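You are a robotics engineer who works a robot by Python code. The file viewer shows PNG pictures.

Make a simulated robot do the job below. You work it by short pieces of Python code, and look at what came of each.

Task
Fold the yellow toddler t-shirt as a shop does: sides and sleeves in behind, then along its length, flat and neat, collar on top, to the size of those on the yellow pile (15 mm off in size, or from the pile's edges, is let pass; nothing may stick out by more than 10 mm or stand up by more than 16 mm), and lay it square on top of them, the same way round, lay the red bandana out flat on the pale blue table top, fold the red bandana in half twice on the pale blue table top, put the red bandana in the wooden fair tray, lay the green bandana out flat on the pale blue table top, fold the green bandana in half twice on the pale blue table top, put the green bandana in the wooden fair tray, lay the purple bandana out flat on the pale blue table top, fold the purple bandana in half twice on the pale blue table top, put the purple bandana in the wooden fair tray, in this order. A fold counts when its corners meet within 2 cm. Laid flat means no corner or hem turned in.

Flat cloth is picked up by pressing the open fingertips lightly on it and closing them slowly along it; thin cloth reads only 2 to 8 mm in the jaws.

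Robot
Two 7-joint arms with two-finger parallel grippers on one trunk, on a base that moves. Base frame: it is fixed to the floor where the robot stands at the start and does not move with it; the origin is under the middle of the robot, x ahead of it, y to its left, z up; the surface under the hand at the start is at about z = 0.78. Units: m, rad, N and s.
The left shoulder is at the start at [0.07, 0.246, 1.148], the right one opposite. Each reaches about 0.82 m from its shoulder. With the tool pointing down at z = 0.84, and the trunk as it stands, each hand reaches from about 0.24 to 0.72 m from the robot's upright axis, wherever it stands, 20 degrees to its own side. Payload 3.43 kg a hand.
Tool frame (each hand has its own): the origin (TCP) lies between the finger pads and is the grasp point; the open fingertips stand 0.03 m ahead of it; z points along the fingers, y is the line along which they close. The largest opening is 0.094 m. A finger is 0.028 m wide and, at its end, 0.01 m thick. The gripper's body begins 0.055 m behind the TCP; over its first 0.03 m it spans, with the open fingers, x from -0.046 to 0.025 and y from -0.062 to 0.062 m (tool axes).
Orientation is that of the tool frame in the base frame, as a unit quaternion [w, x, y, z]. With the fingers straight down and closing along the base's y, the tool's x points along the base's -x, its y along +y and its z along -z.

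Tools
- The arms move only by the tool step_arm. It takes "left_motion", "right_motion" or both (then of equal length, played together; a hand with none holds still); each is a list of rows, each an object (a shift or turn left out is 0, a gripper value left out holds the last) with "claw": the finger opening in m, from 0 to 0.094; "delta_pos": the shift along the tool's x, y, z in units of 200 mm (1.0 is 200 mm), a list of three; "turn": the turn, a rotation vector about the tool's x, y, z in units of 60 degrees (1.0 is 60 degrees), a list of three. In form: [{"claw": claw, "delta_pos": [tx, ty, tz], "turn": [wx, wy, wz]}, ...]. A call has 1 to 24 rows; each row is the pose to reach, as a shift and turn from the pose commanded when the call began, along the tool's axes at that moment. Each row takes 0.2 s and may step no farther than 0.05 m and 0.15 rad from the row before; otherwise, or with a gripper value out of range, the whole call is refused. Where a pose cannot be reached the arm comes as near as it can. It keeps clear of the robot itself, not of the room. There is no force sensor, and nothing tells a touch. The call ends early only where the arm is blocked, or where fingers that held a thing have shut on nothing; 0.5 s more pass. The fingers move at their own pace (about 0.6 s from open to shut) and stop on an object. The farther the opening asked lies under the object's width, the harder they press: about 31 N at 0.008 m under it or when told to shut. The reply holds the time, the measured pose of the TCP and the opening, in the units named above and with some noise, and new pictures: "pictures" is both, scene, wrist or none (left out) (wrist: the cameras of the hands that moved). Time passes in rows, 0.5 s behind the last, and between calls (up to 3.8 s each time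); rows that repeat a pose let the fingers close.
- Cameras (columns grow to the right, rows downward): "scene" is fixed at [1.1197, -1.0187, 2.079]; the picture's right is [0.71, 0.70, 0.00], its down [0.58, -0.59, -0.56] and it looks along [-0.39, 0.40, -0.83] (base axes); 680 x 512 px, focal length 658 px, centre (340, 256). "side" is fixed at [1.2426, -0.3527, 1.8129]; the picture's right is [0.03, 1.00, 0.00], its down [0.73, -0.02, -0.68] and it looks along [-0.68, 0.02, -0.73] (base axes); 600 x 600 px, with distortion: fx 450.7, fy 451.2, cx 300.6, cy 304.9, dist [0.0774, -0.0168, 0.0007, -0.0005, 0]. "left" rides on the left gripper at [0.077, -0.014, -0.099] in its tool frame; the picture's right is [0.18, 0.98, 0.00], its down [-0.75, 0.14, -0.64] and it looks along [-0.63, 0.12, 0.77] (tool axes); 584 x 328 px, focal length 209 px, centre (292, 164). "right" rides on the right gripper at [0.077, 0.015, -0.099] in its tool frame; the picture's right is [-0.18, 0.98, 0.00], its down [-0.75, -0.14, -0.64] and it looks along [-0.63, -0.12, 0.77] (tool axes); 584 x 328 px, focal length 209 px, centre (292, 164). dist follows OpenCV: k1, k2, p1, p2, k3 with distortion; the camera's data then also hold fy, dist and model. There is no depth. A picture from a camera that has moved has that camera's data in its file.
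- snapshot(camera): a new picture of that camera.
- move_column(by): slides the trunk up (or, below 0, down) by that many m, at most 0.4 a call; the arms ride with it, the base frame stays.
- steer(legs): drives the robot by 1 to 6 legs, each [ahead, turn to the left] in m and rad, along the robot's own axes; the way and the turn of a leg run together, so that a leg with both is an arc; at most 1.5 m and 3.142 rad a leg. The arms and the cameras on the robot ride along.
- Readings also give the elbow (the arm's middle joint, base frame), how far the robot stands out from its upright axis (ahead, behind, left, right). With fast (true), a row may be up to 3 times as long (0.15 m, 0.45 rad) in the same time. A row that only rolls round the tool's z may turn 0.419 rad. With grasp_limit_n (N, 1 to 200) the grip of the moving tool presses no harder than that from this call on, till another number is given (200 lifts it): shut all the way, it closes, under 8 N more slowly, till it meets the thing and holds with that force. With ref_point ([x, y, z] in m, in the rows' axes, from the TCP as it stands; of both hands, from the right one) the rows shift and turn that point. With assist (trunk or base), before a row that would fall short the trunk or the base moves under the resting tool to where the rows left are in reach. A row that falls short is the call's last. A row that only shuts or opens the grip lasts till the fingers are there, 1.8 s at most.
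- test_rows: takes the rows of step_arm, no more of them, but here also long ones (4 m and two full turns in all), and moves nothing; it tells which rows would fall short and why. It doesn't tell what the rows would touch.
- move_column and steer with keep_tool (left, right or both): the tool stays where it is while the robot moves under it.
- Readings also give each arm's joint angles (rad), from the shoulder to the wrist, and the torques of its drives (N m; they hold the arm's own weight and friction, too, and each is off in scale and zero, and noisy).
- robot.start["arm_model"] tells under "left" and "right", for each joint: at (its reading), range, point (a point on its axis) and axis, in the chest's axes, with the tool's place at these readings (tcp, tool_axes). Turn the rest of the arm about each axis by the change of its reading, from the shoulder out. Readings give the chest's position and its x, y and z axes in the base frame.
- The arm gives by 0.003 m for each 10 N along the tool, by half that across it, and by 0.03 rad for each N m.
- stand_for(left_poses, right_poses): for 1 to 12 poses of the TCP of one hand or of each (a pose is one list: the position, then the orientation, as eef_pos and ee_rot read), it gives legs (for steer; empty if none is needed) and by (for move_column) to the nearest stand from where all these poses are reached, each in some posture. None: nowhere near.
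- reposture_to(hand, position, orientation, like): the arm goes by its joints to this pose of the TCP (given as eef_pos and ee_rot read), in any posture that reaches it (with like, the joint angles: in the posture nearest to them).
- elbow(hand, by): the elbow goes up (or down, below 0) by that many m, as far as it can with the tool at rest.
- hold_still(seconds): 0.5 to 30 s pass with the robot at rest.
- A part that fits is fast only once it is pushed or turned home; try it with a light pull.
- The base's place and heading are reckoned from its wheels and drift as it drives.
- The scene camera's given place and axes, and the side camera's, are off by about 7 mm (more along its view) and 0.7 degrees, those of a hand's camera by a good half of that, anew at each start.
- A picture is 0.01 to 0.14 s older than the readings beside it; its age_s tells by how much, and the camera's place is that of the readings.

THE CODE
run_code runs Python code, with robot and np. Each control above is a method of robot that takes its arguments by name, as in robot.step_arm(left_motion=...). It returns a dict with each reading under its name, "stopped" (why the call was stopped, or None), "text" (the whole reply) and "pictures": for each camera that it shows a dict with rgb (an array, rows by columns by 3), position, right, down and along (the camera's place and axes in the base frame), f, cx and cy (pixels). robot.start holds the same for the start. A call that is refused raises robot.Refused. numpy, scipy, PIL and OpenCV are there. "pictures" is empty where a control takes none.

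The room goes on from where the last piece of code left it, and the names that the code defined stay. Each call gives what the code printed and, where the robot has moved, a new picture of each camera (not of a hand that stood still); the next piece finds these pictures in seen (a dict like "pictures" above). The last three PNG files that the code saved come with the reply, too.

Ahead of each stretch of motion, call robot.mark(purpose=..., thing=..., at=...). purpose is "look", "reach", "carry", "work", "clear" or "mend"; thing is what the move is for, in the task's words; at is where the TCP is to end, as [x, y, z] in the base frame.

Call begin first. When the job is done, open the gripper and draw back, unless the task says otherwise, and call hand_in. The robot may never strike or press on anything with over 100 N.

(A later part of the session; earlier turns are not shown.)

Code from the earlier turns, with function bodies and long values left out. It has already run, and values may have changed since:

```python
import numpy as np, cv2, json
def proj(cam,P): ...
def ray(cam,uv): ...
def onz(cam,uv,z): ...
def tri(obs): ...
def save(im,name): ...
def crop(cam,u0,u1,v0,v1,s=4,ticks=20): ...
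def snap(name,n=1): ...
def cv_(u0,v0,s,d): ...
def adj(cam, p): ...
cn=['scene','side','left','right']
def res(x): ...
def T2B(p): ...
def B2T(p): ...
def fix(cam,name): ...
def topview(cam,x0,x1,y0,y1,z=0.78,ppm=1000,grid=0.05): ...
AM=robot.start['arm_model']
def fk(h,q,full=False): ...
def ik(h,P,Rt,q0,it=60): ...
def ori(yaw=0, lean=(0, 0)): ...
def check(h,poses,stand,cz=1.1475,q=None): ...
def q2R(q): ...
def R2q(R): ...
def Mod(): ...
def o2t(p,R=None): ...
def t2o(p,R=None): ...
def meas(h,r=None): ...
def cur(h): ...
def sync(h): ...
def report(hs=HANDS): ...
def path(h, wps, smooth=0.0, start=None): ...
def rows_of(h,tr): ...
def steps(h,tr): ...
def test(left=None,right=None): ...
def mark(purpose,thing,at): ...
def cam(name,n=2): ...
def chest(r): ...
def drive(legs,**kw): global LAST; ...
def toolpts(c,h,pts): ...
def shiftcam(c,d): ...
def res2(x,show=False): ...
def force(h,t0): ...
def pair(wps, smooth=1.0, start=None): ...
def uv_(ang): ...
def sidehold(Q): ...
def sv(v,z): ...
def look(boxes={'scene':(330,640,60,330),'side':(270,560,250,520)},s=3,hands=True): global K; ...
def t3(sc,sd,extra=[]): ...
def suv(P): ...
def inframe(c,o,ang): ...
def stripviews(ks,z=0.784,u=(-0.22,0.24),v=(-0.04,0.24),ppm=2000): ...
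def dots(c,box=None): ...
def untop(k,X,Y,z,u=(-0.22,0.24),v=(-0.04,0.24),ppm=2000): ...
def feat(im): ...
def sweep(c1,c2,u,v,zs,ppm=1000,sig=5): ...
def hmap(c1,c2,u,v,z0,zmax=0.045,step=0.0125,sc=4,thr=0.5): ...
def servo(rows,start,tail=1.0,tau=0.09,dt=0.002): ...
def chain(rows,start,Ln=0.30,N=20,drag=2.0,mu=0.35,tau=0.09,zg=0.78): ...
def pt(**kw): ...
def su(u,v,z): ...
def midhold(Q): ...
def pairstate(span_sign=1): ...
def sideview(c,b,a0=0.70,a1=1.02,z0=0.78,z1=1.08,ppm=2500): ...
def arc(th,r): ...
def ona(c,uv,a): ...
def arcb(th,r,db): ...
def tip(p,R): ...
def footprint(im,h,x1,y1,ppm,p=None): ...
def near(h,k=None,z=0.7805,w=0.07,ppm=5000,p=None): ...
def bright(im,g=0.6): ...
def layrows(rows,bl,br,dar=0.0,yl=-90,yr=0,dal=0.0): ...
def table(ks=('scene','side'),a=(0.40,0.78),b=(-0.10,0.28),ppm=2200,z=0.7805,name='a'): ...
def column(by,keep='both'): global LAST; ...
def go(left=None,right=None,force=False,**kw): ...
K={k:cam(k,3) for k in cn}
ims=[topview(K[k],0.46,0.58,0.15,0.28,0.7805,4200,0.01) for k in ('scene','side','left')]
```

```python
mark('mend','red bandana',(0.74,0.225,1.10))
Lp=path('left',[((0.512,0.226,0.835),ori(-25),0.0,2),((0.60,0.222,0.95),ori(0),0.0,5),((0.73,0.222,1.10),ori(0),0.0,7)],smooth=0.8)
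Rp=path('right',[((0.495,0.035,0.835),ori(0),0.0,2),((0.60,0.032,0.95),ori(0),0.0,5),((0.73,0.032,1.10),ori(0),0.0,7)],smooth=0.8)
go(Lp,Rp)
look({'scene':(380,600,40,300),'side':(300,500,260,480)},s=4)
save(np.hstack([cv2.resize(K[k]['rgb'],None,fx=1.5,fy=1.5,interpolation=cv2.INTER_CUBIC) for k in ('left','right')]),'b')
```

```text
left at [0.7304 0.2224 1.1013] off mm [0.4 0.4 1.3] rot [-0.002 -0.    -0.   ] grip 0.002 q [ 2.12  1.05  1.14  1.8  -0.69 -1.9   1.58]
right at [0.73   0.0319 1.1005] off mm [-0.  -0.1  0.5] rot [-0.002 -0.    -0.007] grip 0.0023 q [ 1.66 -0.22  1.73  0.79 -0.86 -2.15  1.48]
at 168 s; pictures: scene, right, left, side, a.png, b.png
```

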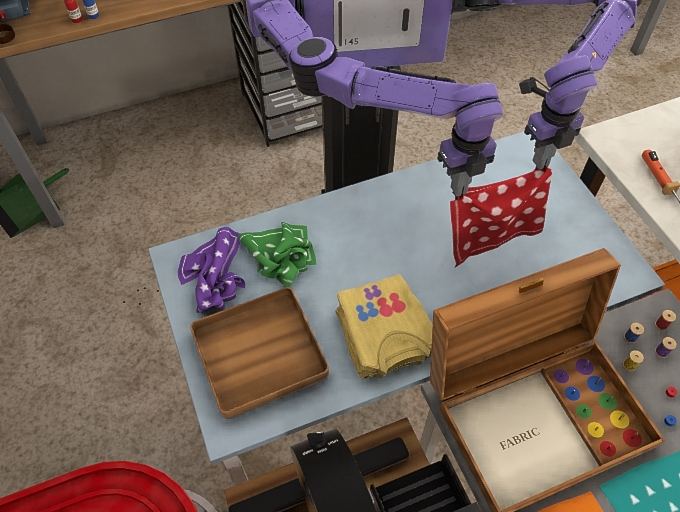

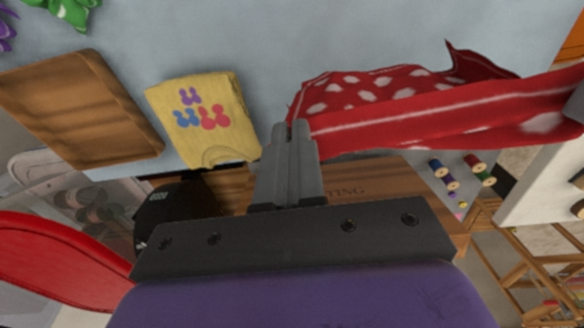

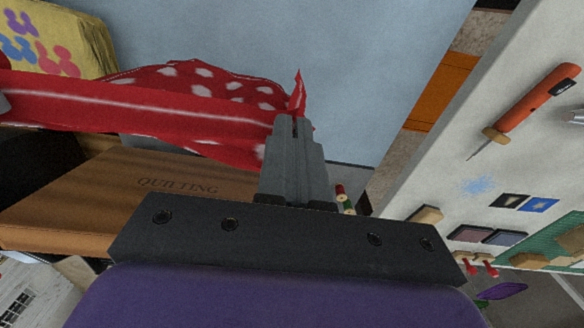

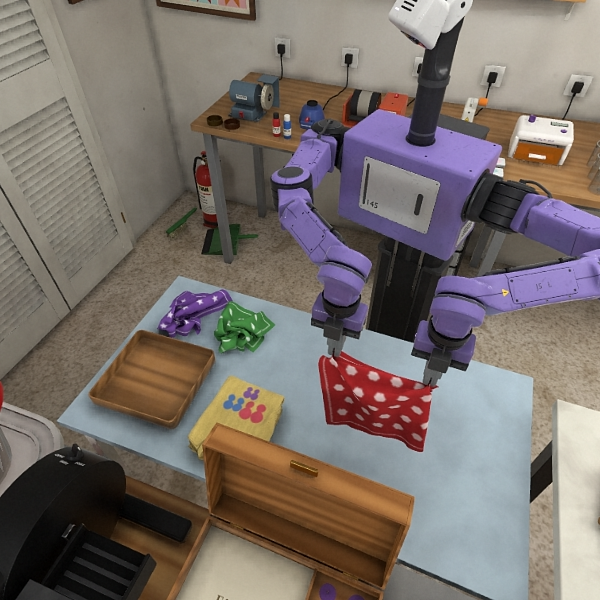

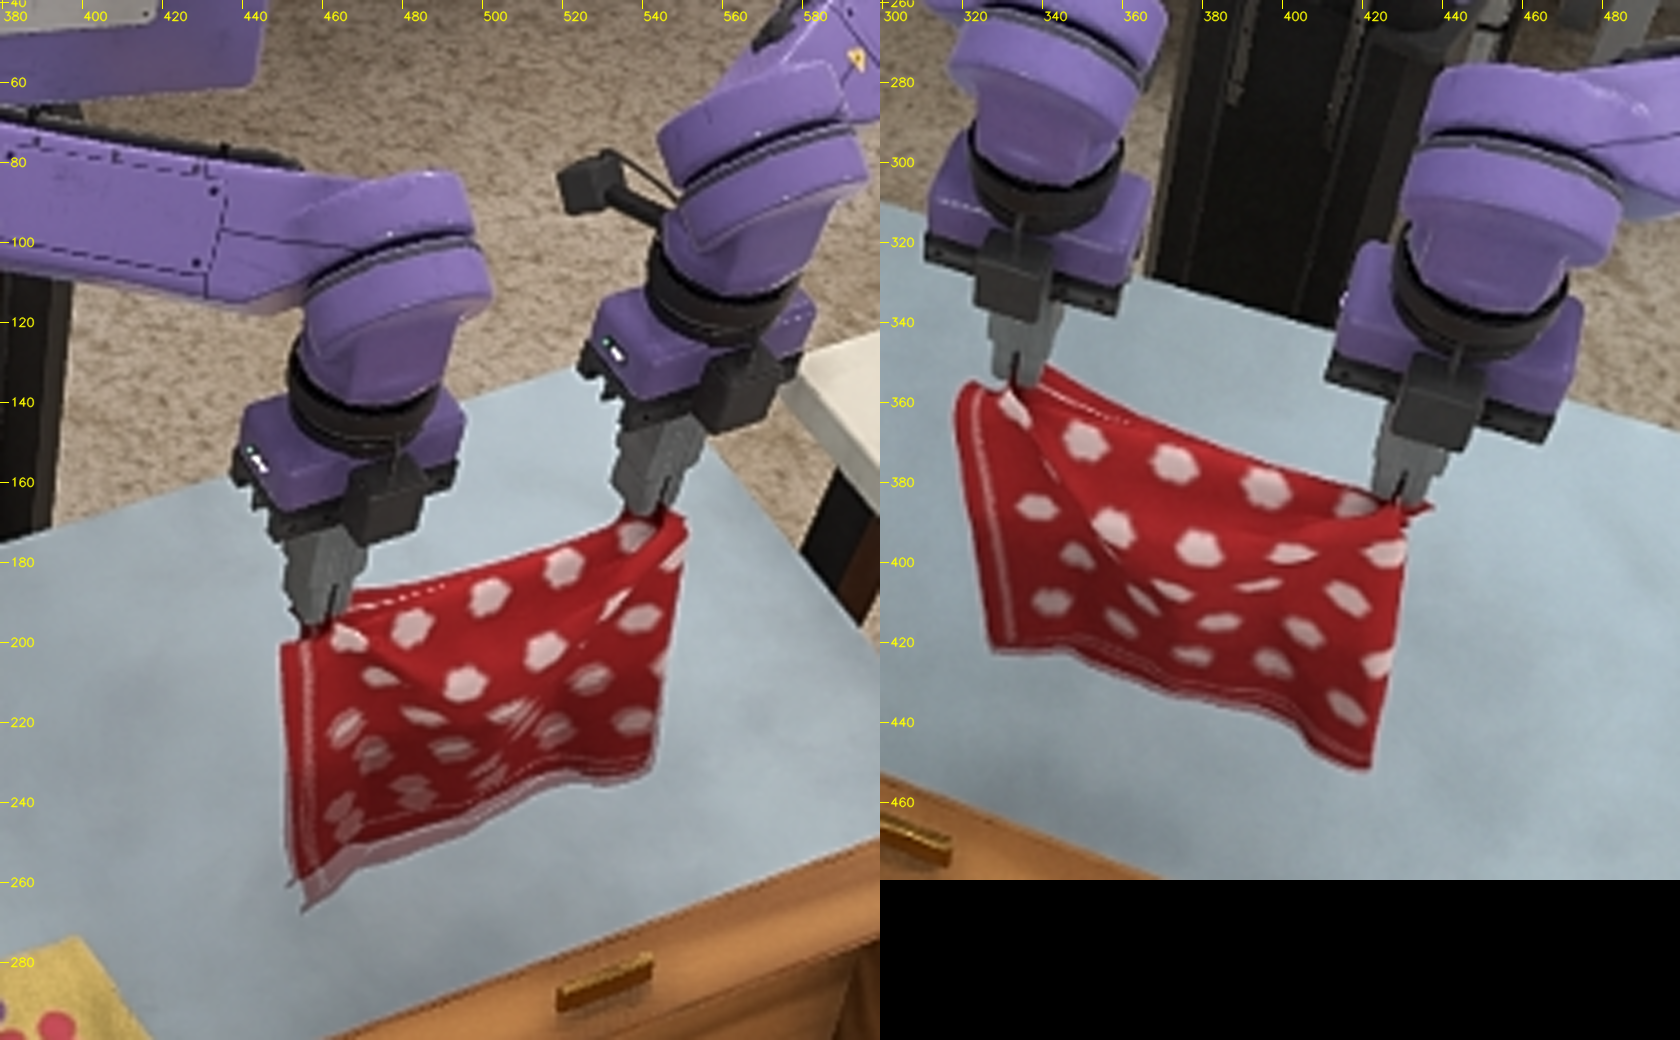

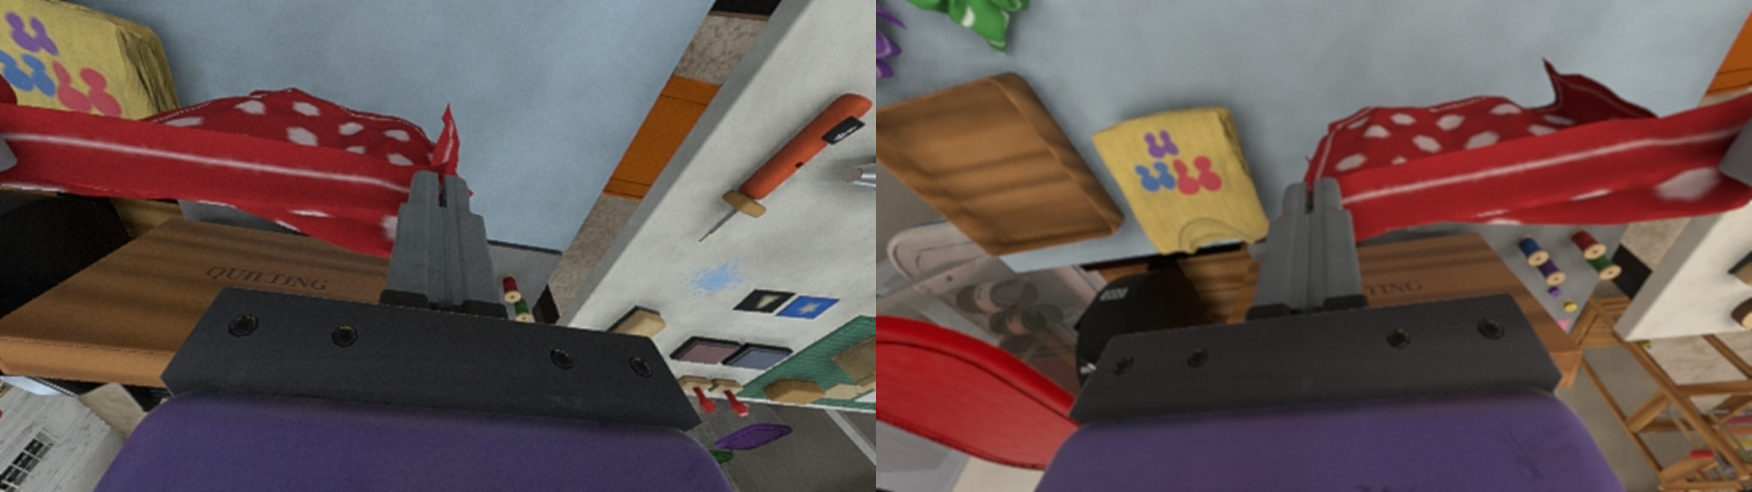

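```python
print(AM['left']['range'] if 'range' in AM['left'] else AM['left'].keys())
K={k:cam(k,1) for k in cn}
save(np.hstack([crop(K['left'],200,360,40,160,5),crop(K['right'],380,540,20,140,5)]),'a')
for yl,ll in[(45,(0,0)),(45,(-20,15)),(60,(-20,0)),(30,(-30,0)),(0,(-45,0))]:
    Rl=ori(yl,ll);Rr=ori(-yl/2,(ll[0],-ll[1]))
    Lp=path('left',[(tip((0.70,0.224,1.06),Rl),Rl,0.0,10)]);Rp=path('right',[(tip((0.70,0.032,1.06),Rr),Rr,0.0,10)])
    print(yl,ll,robot.test_rows(left_motion=rows_of('left',Lp),right_motion=rows_of('right',Rp))['text'][:400])
```

```text
[[-1.15192, 2.96706], [-0.40143, 2.56563], [-2.56563, 2.56563], [0.03491, 2.51327], [-2.86234, 2.86234], [-2.86234, 2.86234], [-3.00197, 3.00197]]
45 (0, 0) every row is in reach
45 (-20, 15) right hand would fall short: row 5, 6, 7, 8, 9, 10 (row 5: joint 2 at its end (1 is at the shoulder); short by 0.003 m and 0.087 rad; no clear posture reaches the last pose from here; it does with the base 0.2 m ahead and 0.0 to the left; it does with the tool turned by [0.0, -0.524, 0.052] rad about the base axes; with assist the robot looks for a place from which the rows are in reach)
60 (-20, 0) right hand would fall short: row 7, 8, 9, 10 (row 7: the arm would meet the robot's body; short by 0.004 m and 0.105 rad; no clear posture reaches the last pose from here; it does with the base 0.1 m ahead and 0.0 to the left; it does with the tool turned by [0.297, -0.401, -0.157] rad about the base axes; with assist the robot looks for a place from which the rows are in reach)
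30 (-30, 0) right hand would fall short: row 4, 5, 6, 7, 8, 9, 10 (row 4: joint 2 at its end (1 is at the shoulder); short by 0.002 m and 0.052 rad; no clear posture reaches the last pose from here; it does with the base 0.2 m ahead and 0.0 to the left; it does with the tool turned by [0.035, -0.506, -0.122] rad about the base axes; with assist the robot looks for a place from which the rows are in reach)
0 (-45, 0) right hand would fall short: row 3, 4, 5, 6, 7, 8, 9, 10 (row 3: joint 2 at its end (1 is at the shoulder); short by 0.002 m and 0.087 rad; no clear posture reaches the last pose from here; it does with the base 0.2 m ahead and 0.0 to the left; with assist the robot looks for a place from which the rows are in reach)
at 168 s; pictures: scene, side, a.png
```

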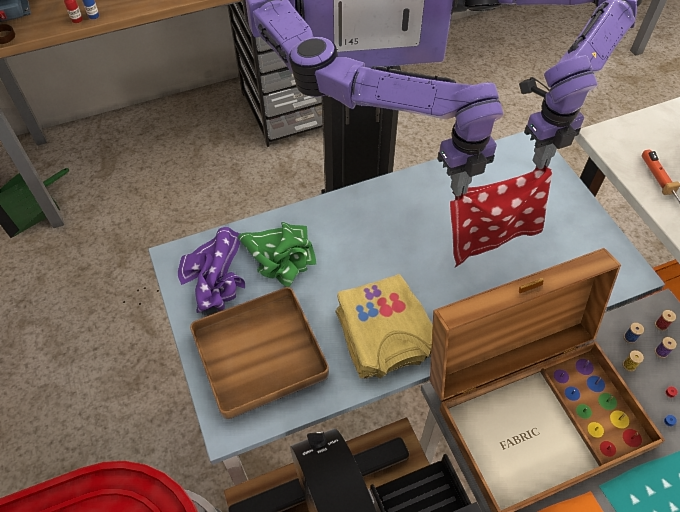

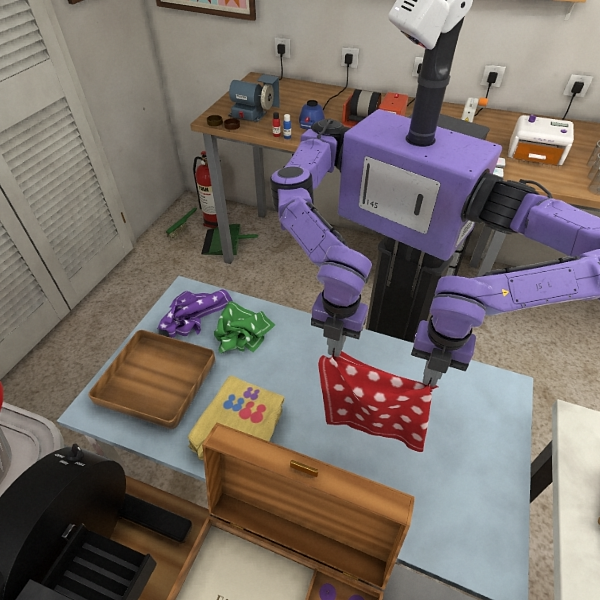

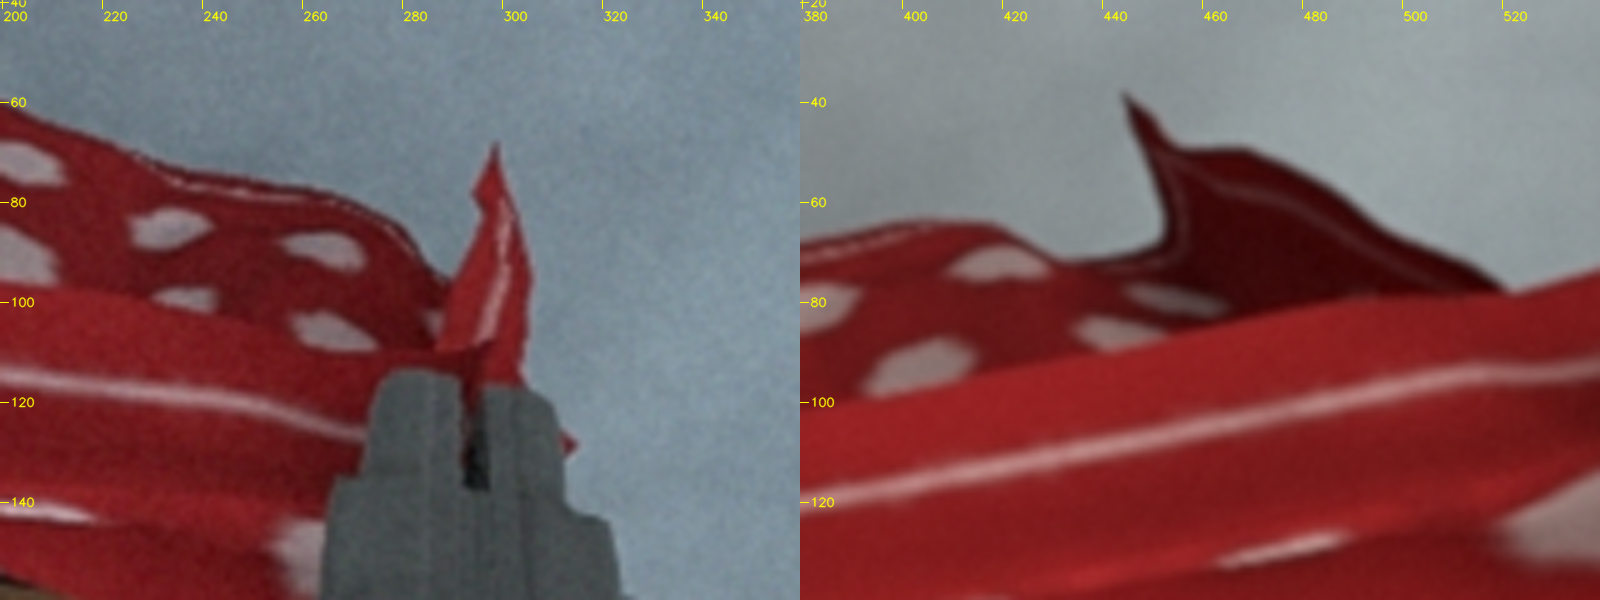

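```python
try: print(tri([(K['left'],(298.5,68)),(K['right'],(444.5,38))]))
except Exception as e: print(e)
Rl=ori(50,(-20,20));Rr=ori(0)
Lp=path('left',[(tip((0.72,0.227,1.06),Rl),Rl,0.0,8)]);Rp=path('right',[(tip((0.72,0.032,1.06),Rr),Rr,0.0,8)])
go(Lp,Rp)
K={k:cam(k,1) for k in cn}
save(np.hstack([crop(K['scene'],380,600,60,300,4),crop(K['side'],300,500,260,500,4)]),'a')
save(np.hstack([cv2.resize(K[k]['rgb'],None,fx=1.5,fy=1.5,interpolation=cv2.INTER_CUBIC) for k in ('left','right')]),'b')
```

```text
(array([0.73538317, 0.2365779 , 0.88061232]), [array([ 0. , -0.1]), array([-0. ,  0.1])])
left at [0.7305 0.2161 1.0882] off mm [ 0.4 -0.9  1.8] rot [ 0.001 -0.003  0.004] grip 0.0017 q [ 2.22  0.57  0.73  1.45 -0.18 -2.17  2.46]
right at [0.7196 0.0334 1.0903] off mm [-0.4  1.4  0.3] rot [0.004 0.003 0.002] grip 0.0026 q [ 1.64 -0.17  1.71  0.89 -0.86 -2.13  1.52]
at 172 s; pictures: scene, right, left, side, a.png, b.png
```

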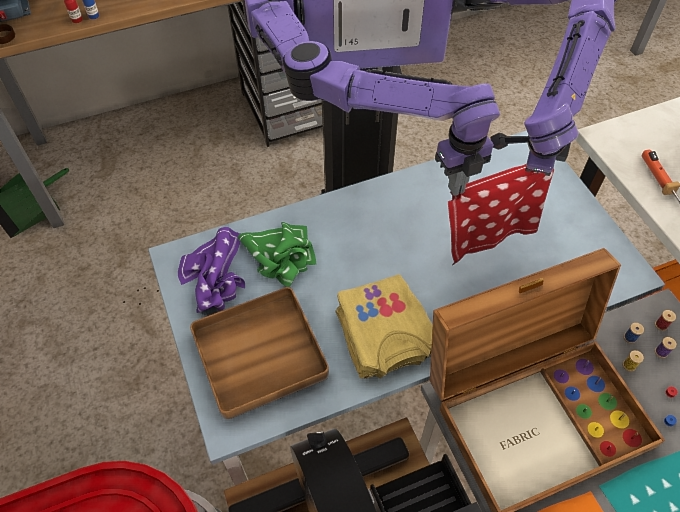

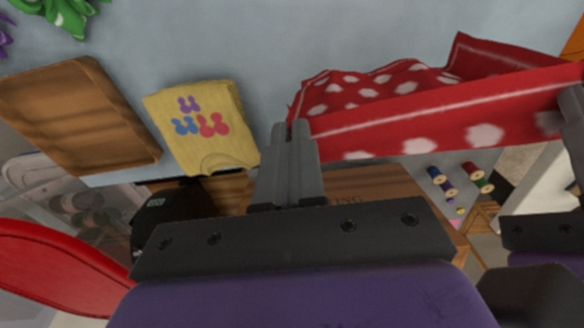

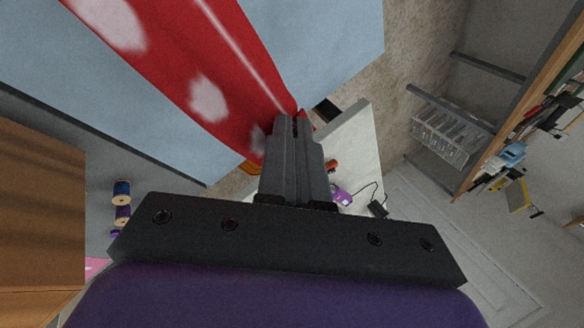

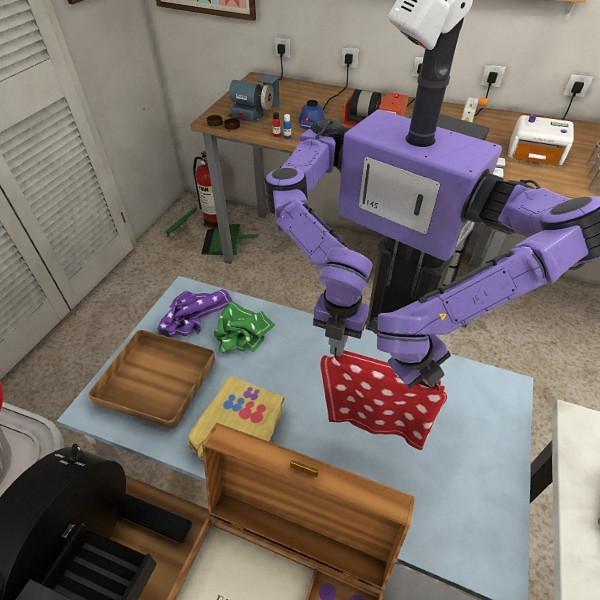

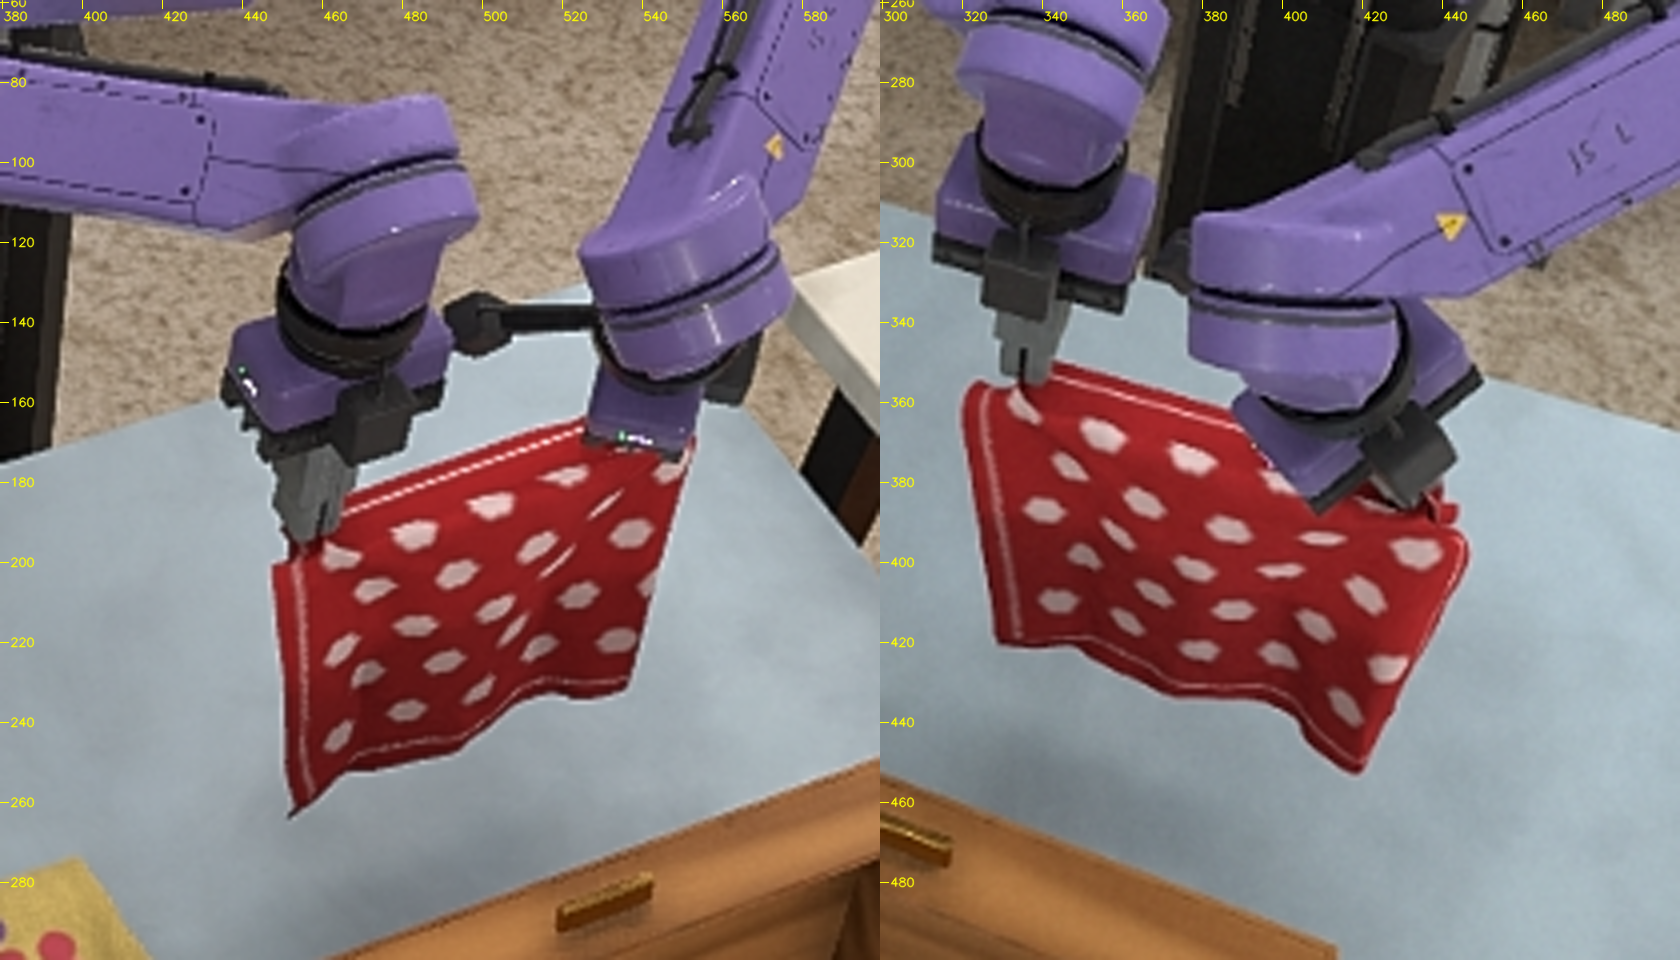

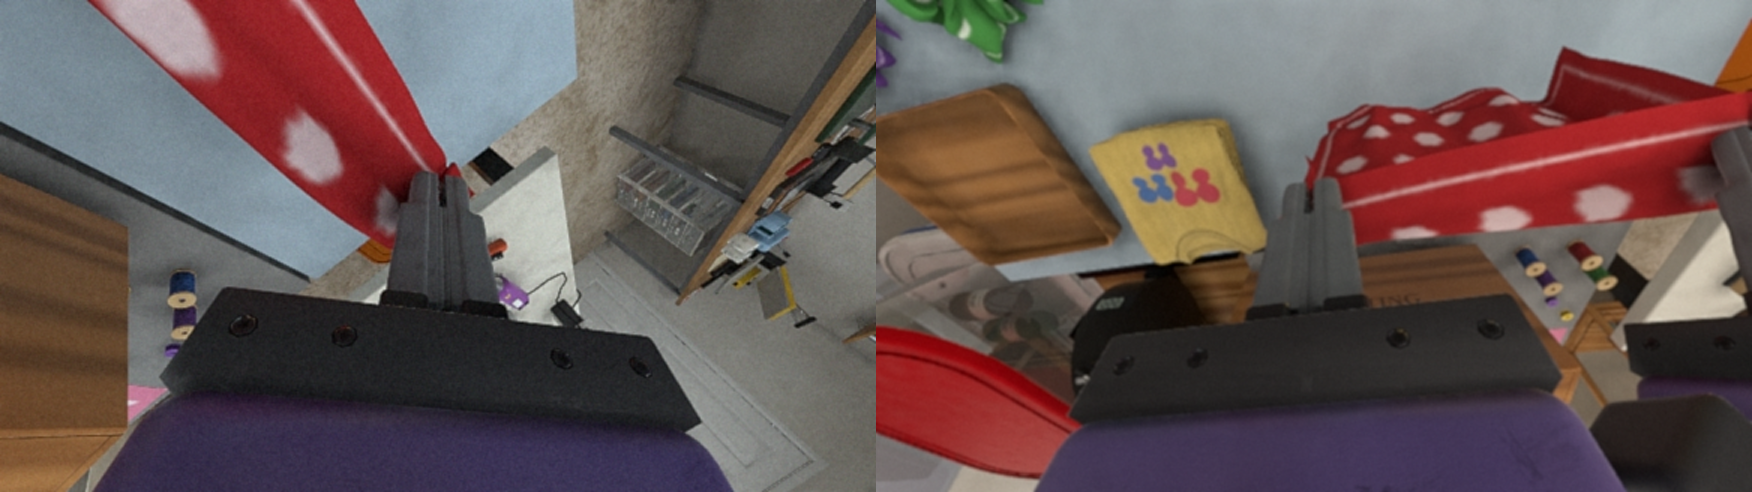

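```python
for nm,o in [('far right',[('scene',(452,264)),('side',(328,420.5))]),('fold',[('scene',(537,231.5)),('side',(419,452.5))]),('w1',[('scene',(467,252)),('side',(346,422))]),('w2',[('scene',(494,248)),('side',(372,434))]),('w3',[('scene',(516,233)),('side',(399,437))])]:
    print(nm,tri([(K[k],p) for k,p in o]))
print(onz(K['right'],(459,32),0.865))
```

```text
far right (array([0.75798266, 0.03961178, 0.83995558]), [array([0.2, 0.4]), array([ 0.1, -0.4])])
fold (array([0.76707481, 0.25085634, 0.86493848]), [array([0.6, 1.4]), array([ 0.4, -1.6])])
w1 (array([0.74987943, 0.08110178, 0.85123617]), [array([0.5, 1.3]), array([ 0.4, -1.3])])
w2 (array([0.75892451, 0.14500133, 0.84970662]), [array([0. , 0.1]), array([ 0. , -0.1])])
w3 (array([0.7518713 , 0.20285508, 0.86761323]), [array([0.2, 0.6]), array([ 0.2, -0.6])])
[0.71997018 0.26005529 0.865     ]
at 172 s; pictures: none, as the robot has not moved
```

```python
def two(wps,smooth=0.9):
    # wps: (a,b_right_tip,z_tip,dzl,span,Rl,Rr,rows)
    Lw=[(tip((w[0],w[1]+w[4],w[2]+w[3]),w[5]),w[5],0.0,w[7]) for w in wps]
    Rw=[(tip((w[0],w[1],w[2]),w[6]),w[6],0.0,w[7]) for w in wps]
    return path('left',Lw,smooth),path('right',Rw,smooth)
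Rl=ori(45,(-18,20));Rr=ori(0)
Lp,Rp=two([(0.705,0.112,1.012,-0.008,0.195,Rl,Rr,4),(0.70,0.108,0.995,-0.010,0.195,Rl,Rr,1),(0.645,0.052,0.952,-0.010,0.195,Rl,Rr,4)],0.6)
go(Lp,Rp)
K={k:cam(k,2) for k in cn}
save(np.hstack([crop(K['scene'],380,600,60,300,4),crop(K['side'],300,500,260,500,4)]),'a')
save(np.hstack([cv2.resize(K[k]['rgb'],None,fx=1.5,fy=1.5,interpolation=cv2.INTER_CUBIC) for k in ('left','right')]),'b')
```

```text
left at [0.6546 0.2367 0.9705] off mm [ 0.6 -0.2  1.7] rot [-0.004 -0.003  0.004] grip 0.002 q [ 2.08  0.8   0.75  1.84 -0.61 -1.84  2.45]
right at [0.6443 0.054  0.9823] off mm [-0.7  2.   0.3] rot [0.002 0.    0.002] grip 0.0026 q [ 1.47 -0.    1.58  1.35 -1.06 -1.89  1.68]
at 175 s; pictures: scene, right, left, side, a.png, b.png
```

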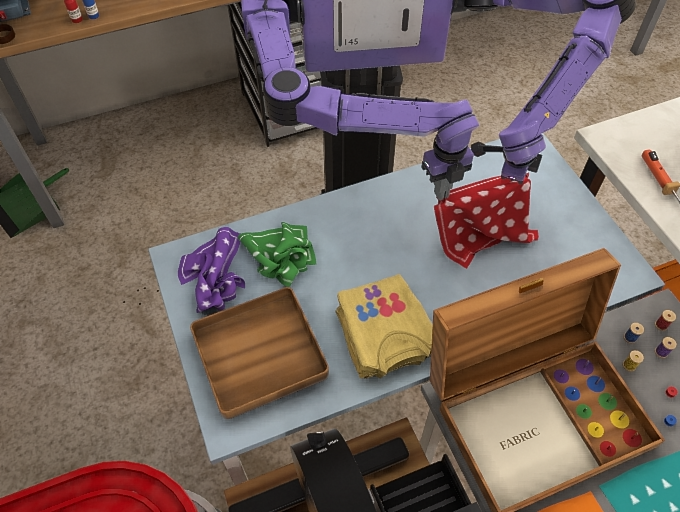

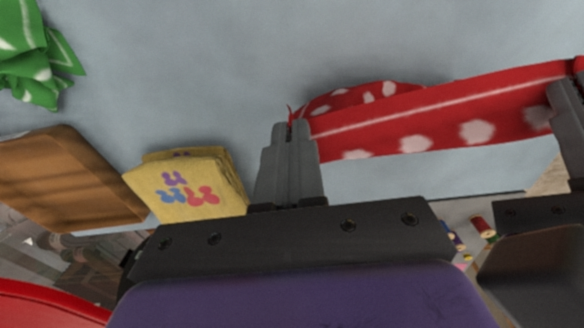

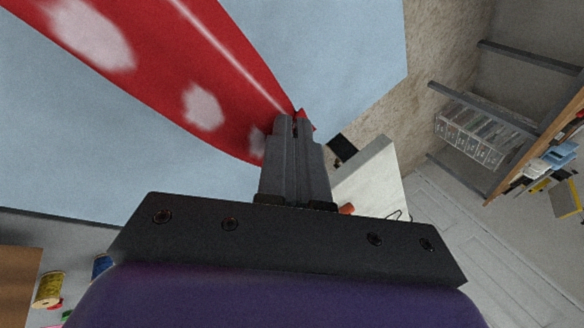

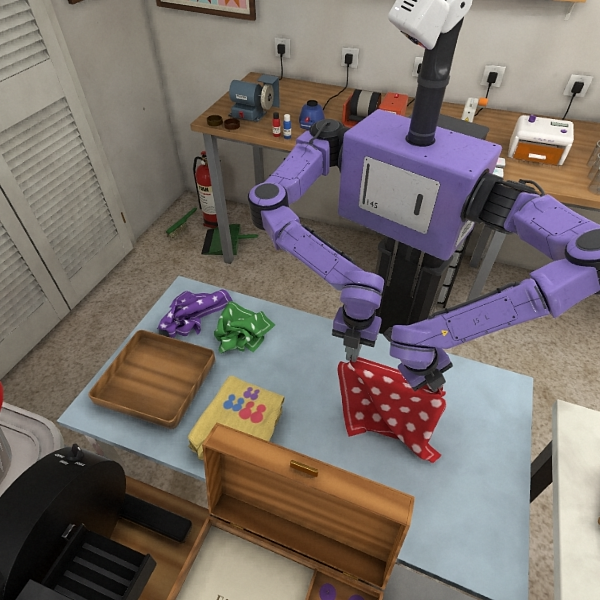

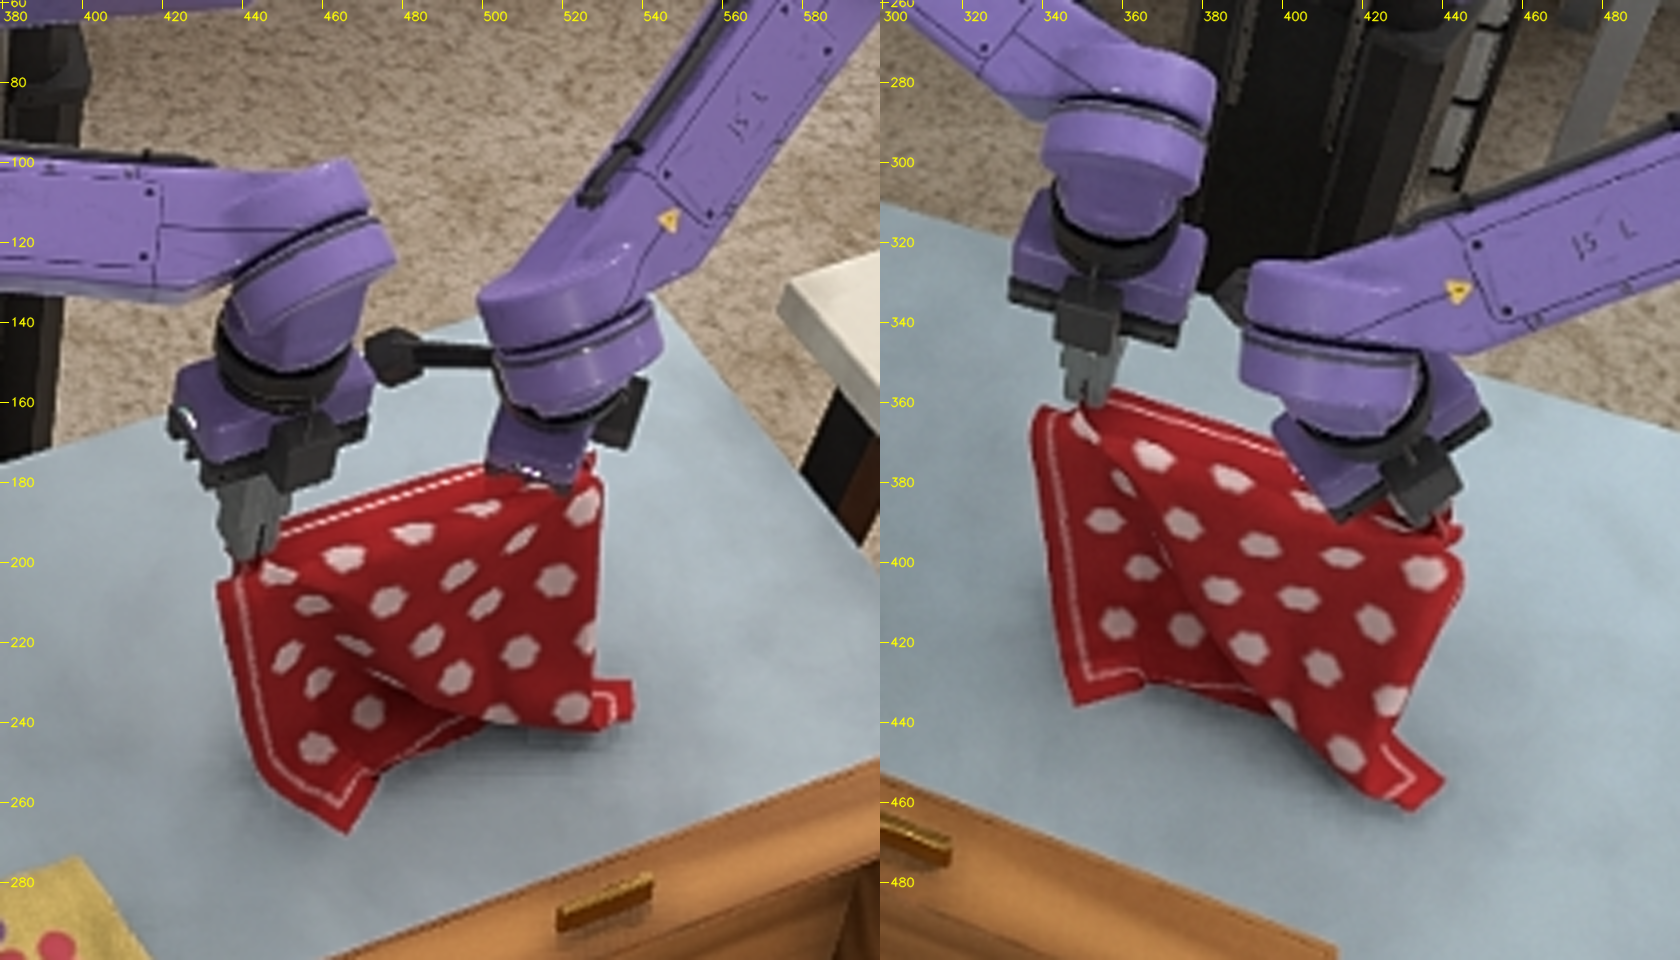

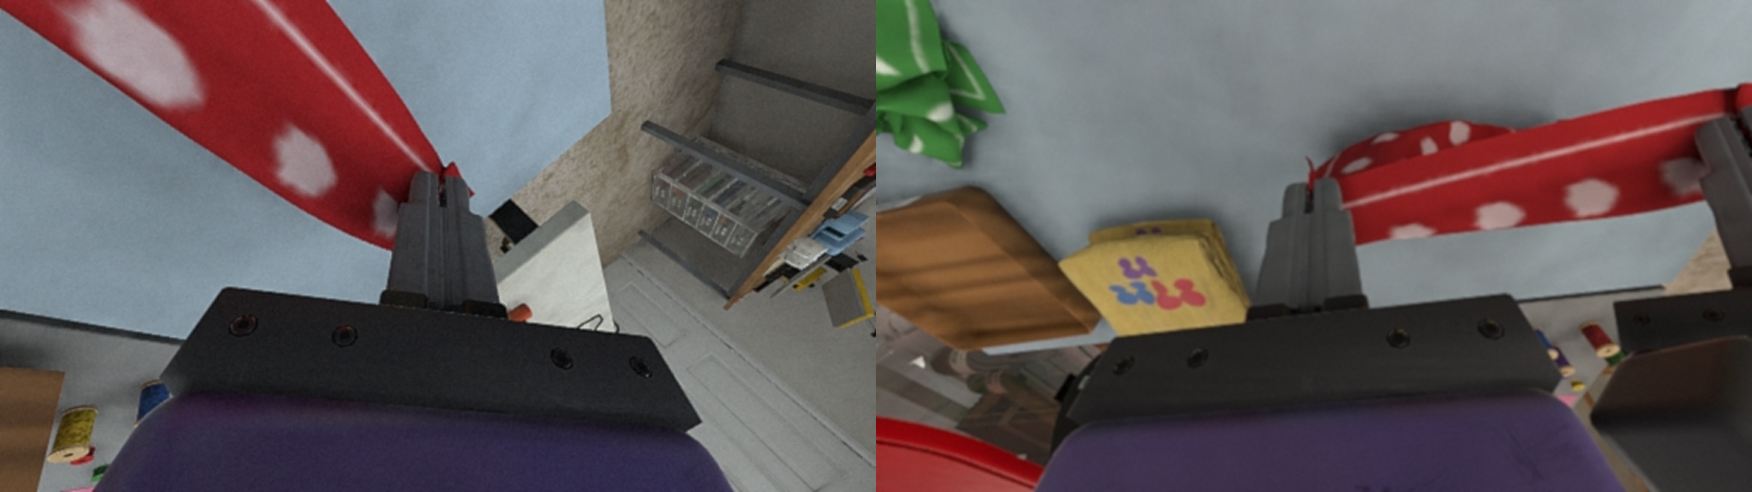

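```python
Rl=ori(40,(-18,15));Rr=ori(0)
Lp,Rp=two([(0.595,0.052,0.938,-0.004,0.195,Rl,Rr,2),(0.545,0.055,0.893,0,0.195,Rl,Rr,3)],0.5)
go(Lp,Rp)
K={k:cam(k,2) for k in cn}
save(np.hstack([crop(K['scene'],360,580,60,300,4),crop(K['side'],300,500,260,500,4)]),'a')
```

```text
left at [0.555  0.2423 0.9216] off mm [ 0.8 -0.1  1.1] rot [ 0.001 -0.002  0.001] grip 0.002 q [ 2.03  0.99  0.71  2.2  -0.88 -1.65  2.5 ]
right at [0.5443 0.0561 0.9237] off mm [-0.7  1.1  0.7] rot [ 0.002  0.002 -0.   ] grip 0.0023 q [ 1.4   0.13  1.46  1.75 -1.22 -1.77  1.91]
at 177 s; pictures: scene, right, left, side, a.png
```

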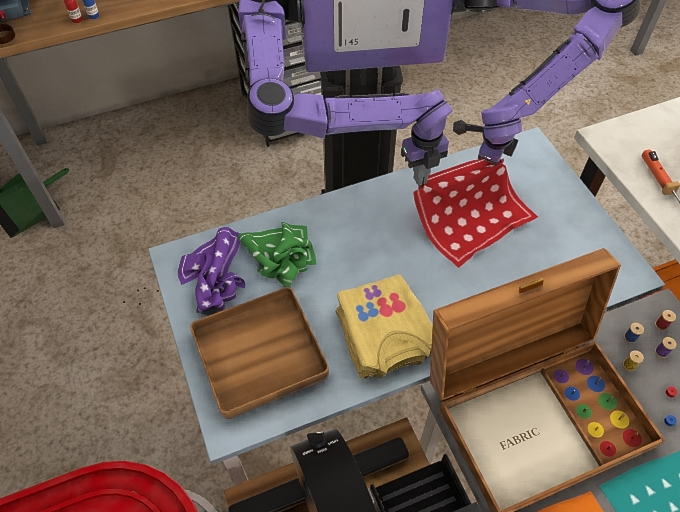

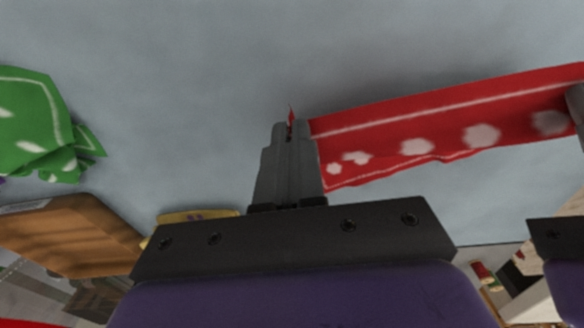

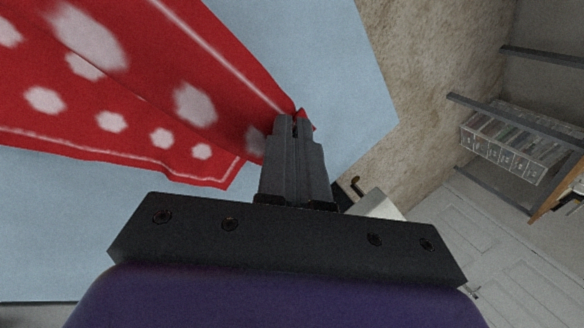

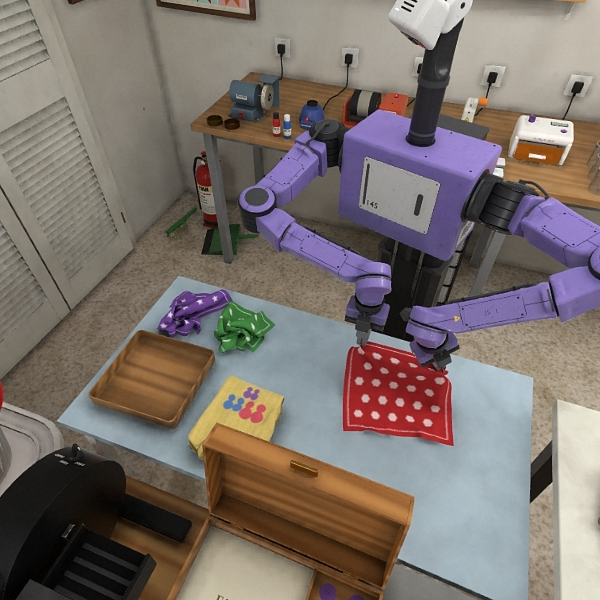

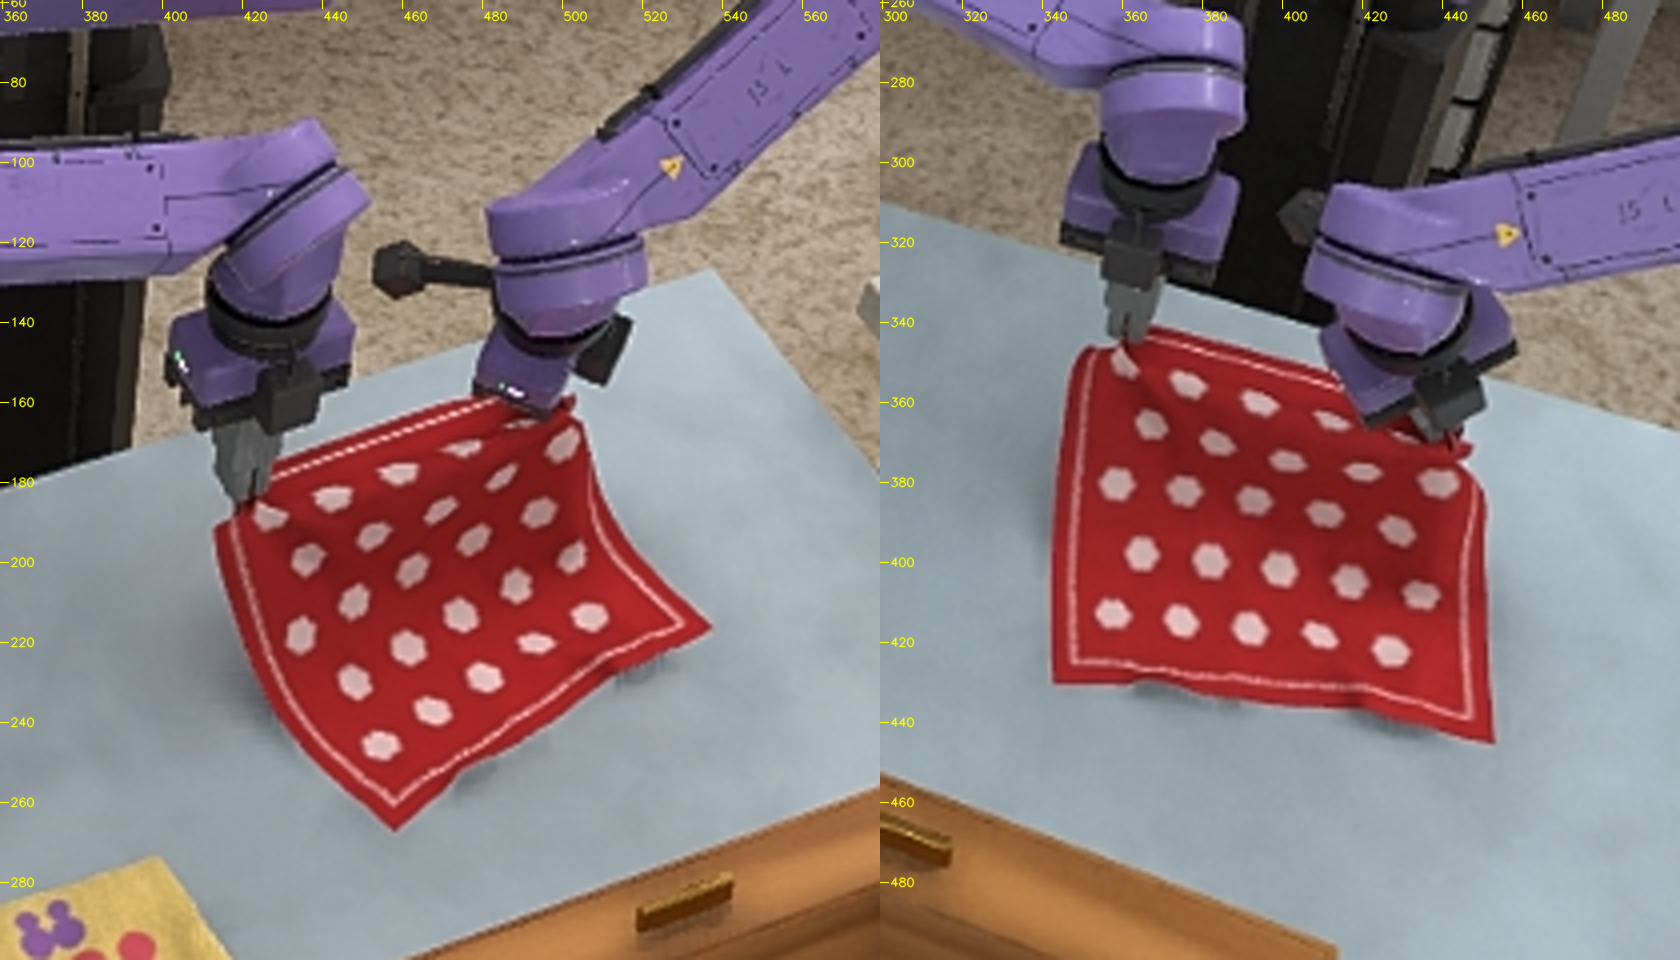

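```python
print(onz(K['side'],(342.5,430.5),0.781),onz(K['side'],(453,445),0.781))
mark('work','red bandana',(0.465,0.16,0.81))
Lp,Rp=two([(0.505,0.062,0.845,0,0.195,ori(22,(-14,8)),ori(0),4),(0.468,0.068,0.79,0,0.196,ori(4,(-9,0)),ori(0),4),(0.464,0.068,0.7785,0.0015,0.196,ori(2,(-8,0)),ori(0),2)],0.6)
go(Lp,Rp)
K={k:cam(k,2) for k in cn}
table(a=(0.40,0.78),b=(-0.03,0.37),ppm=2000)
save(np.hstack([near('left'),near('right')]),'b')
```

```text
[0.74025376 0.07381753 0.781     ] [0.67755197 0.3296753  0.781     ]
left at [0.4692 0.2639 0.8147] off mm [ 1.  -0.1  5. ] rot [ 0.004 -0.008  0.   ] grip 0.002 q [ 1.7   1.33  0.58  2.42 -1.78 -1.21  1.85]
right at [0.4638 0.0684 0.8113] off mm [-0.2  0.4  2.8] rot [-0.004 -0.003 -0.004] grip 0.0023 q [ 1.19  0.1   1.25  1.81 -1.56 -1.61  2.03]
at 179 s; pictures: scene, right, left, side, a.png, b.png
```

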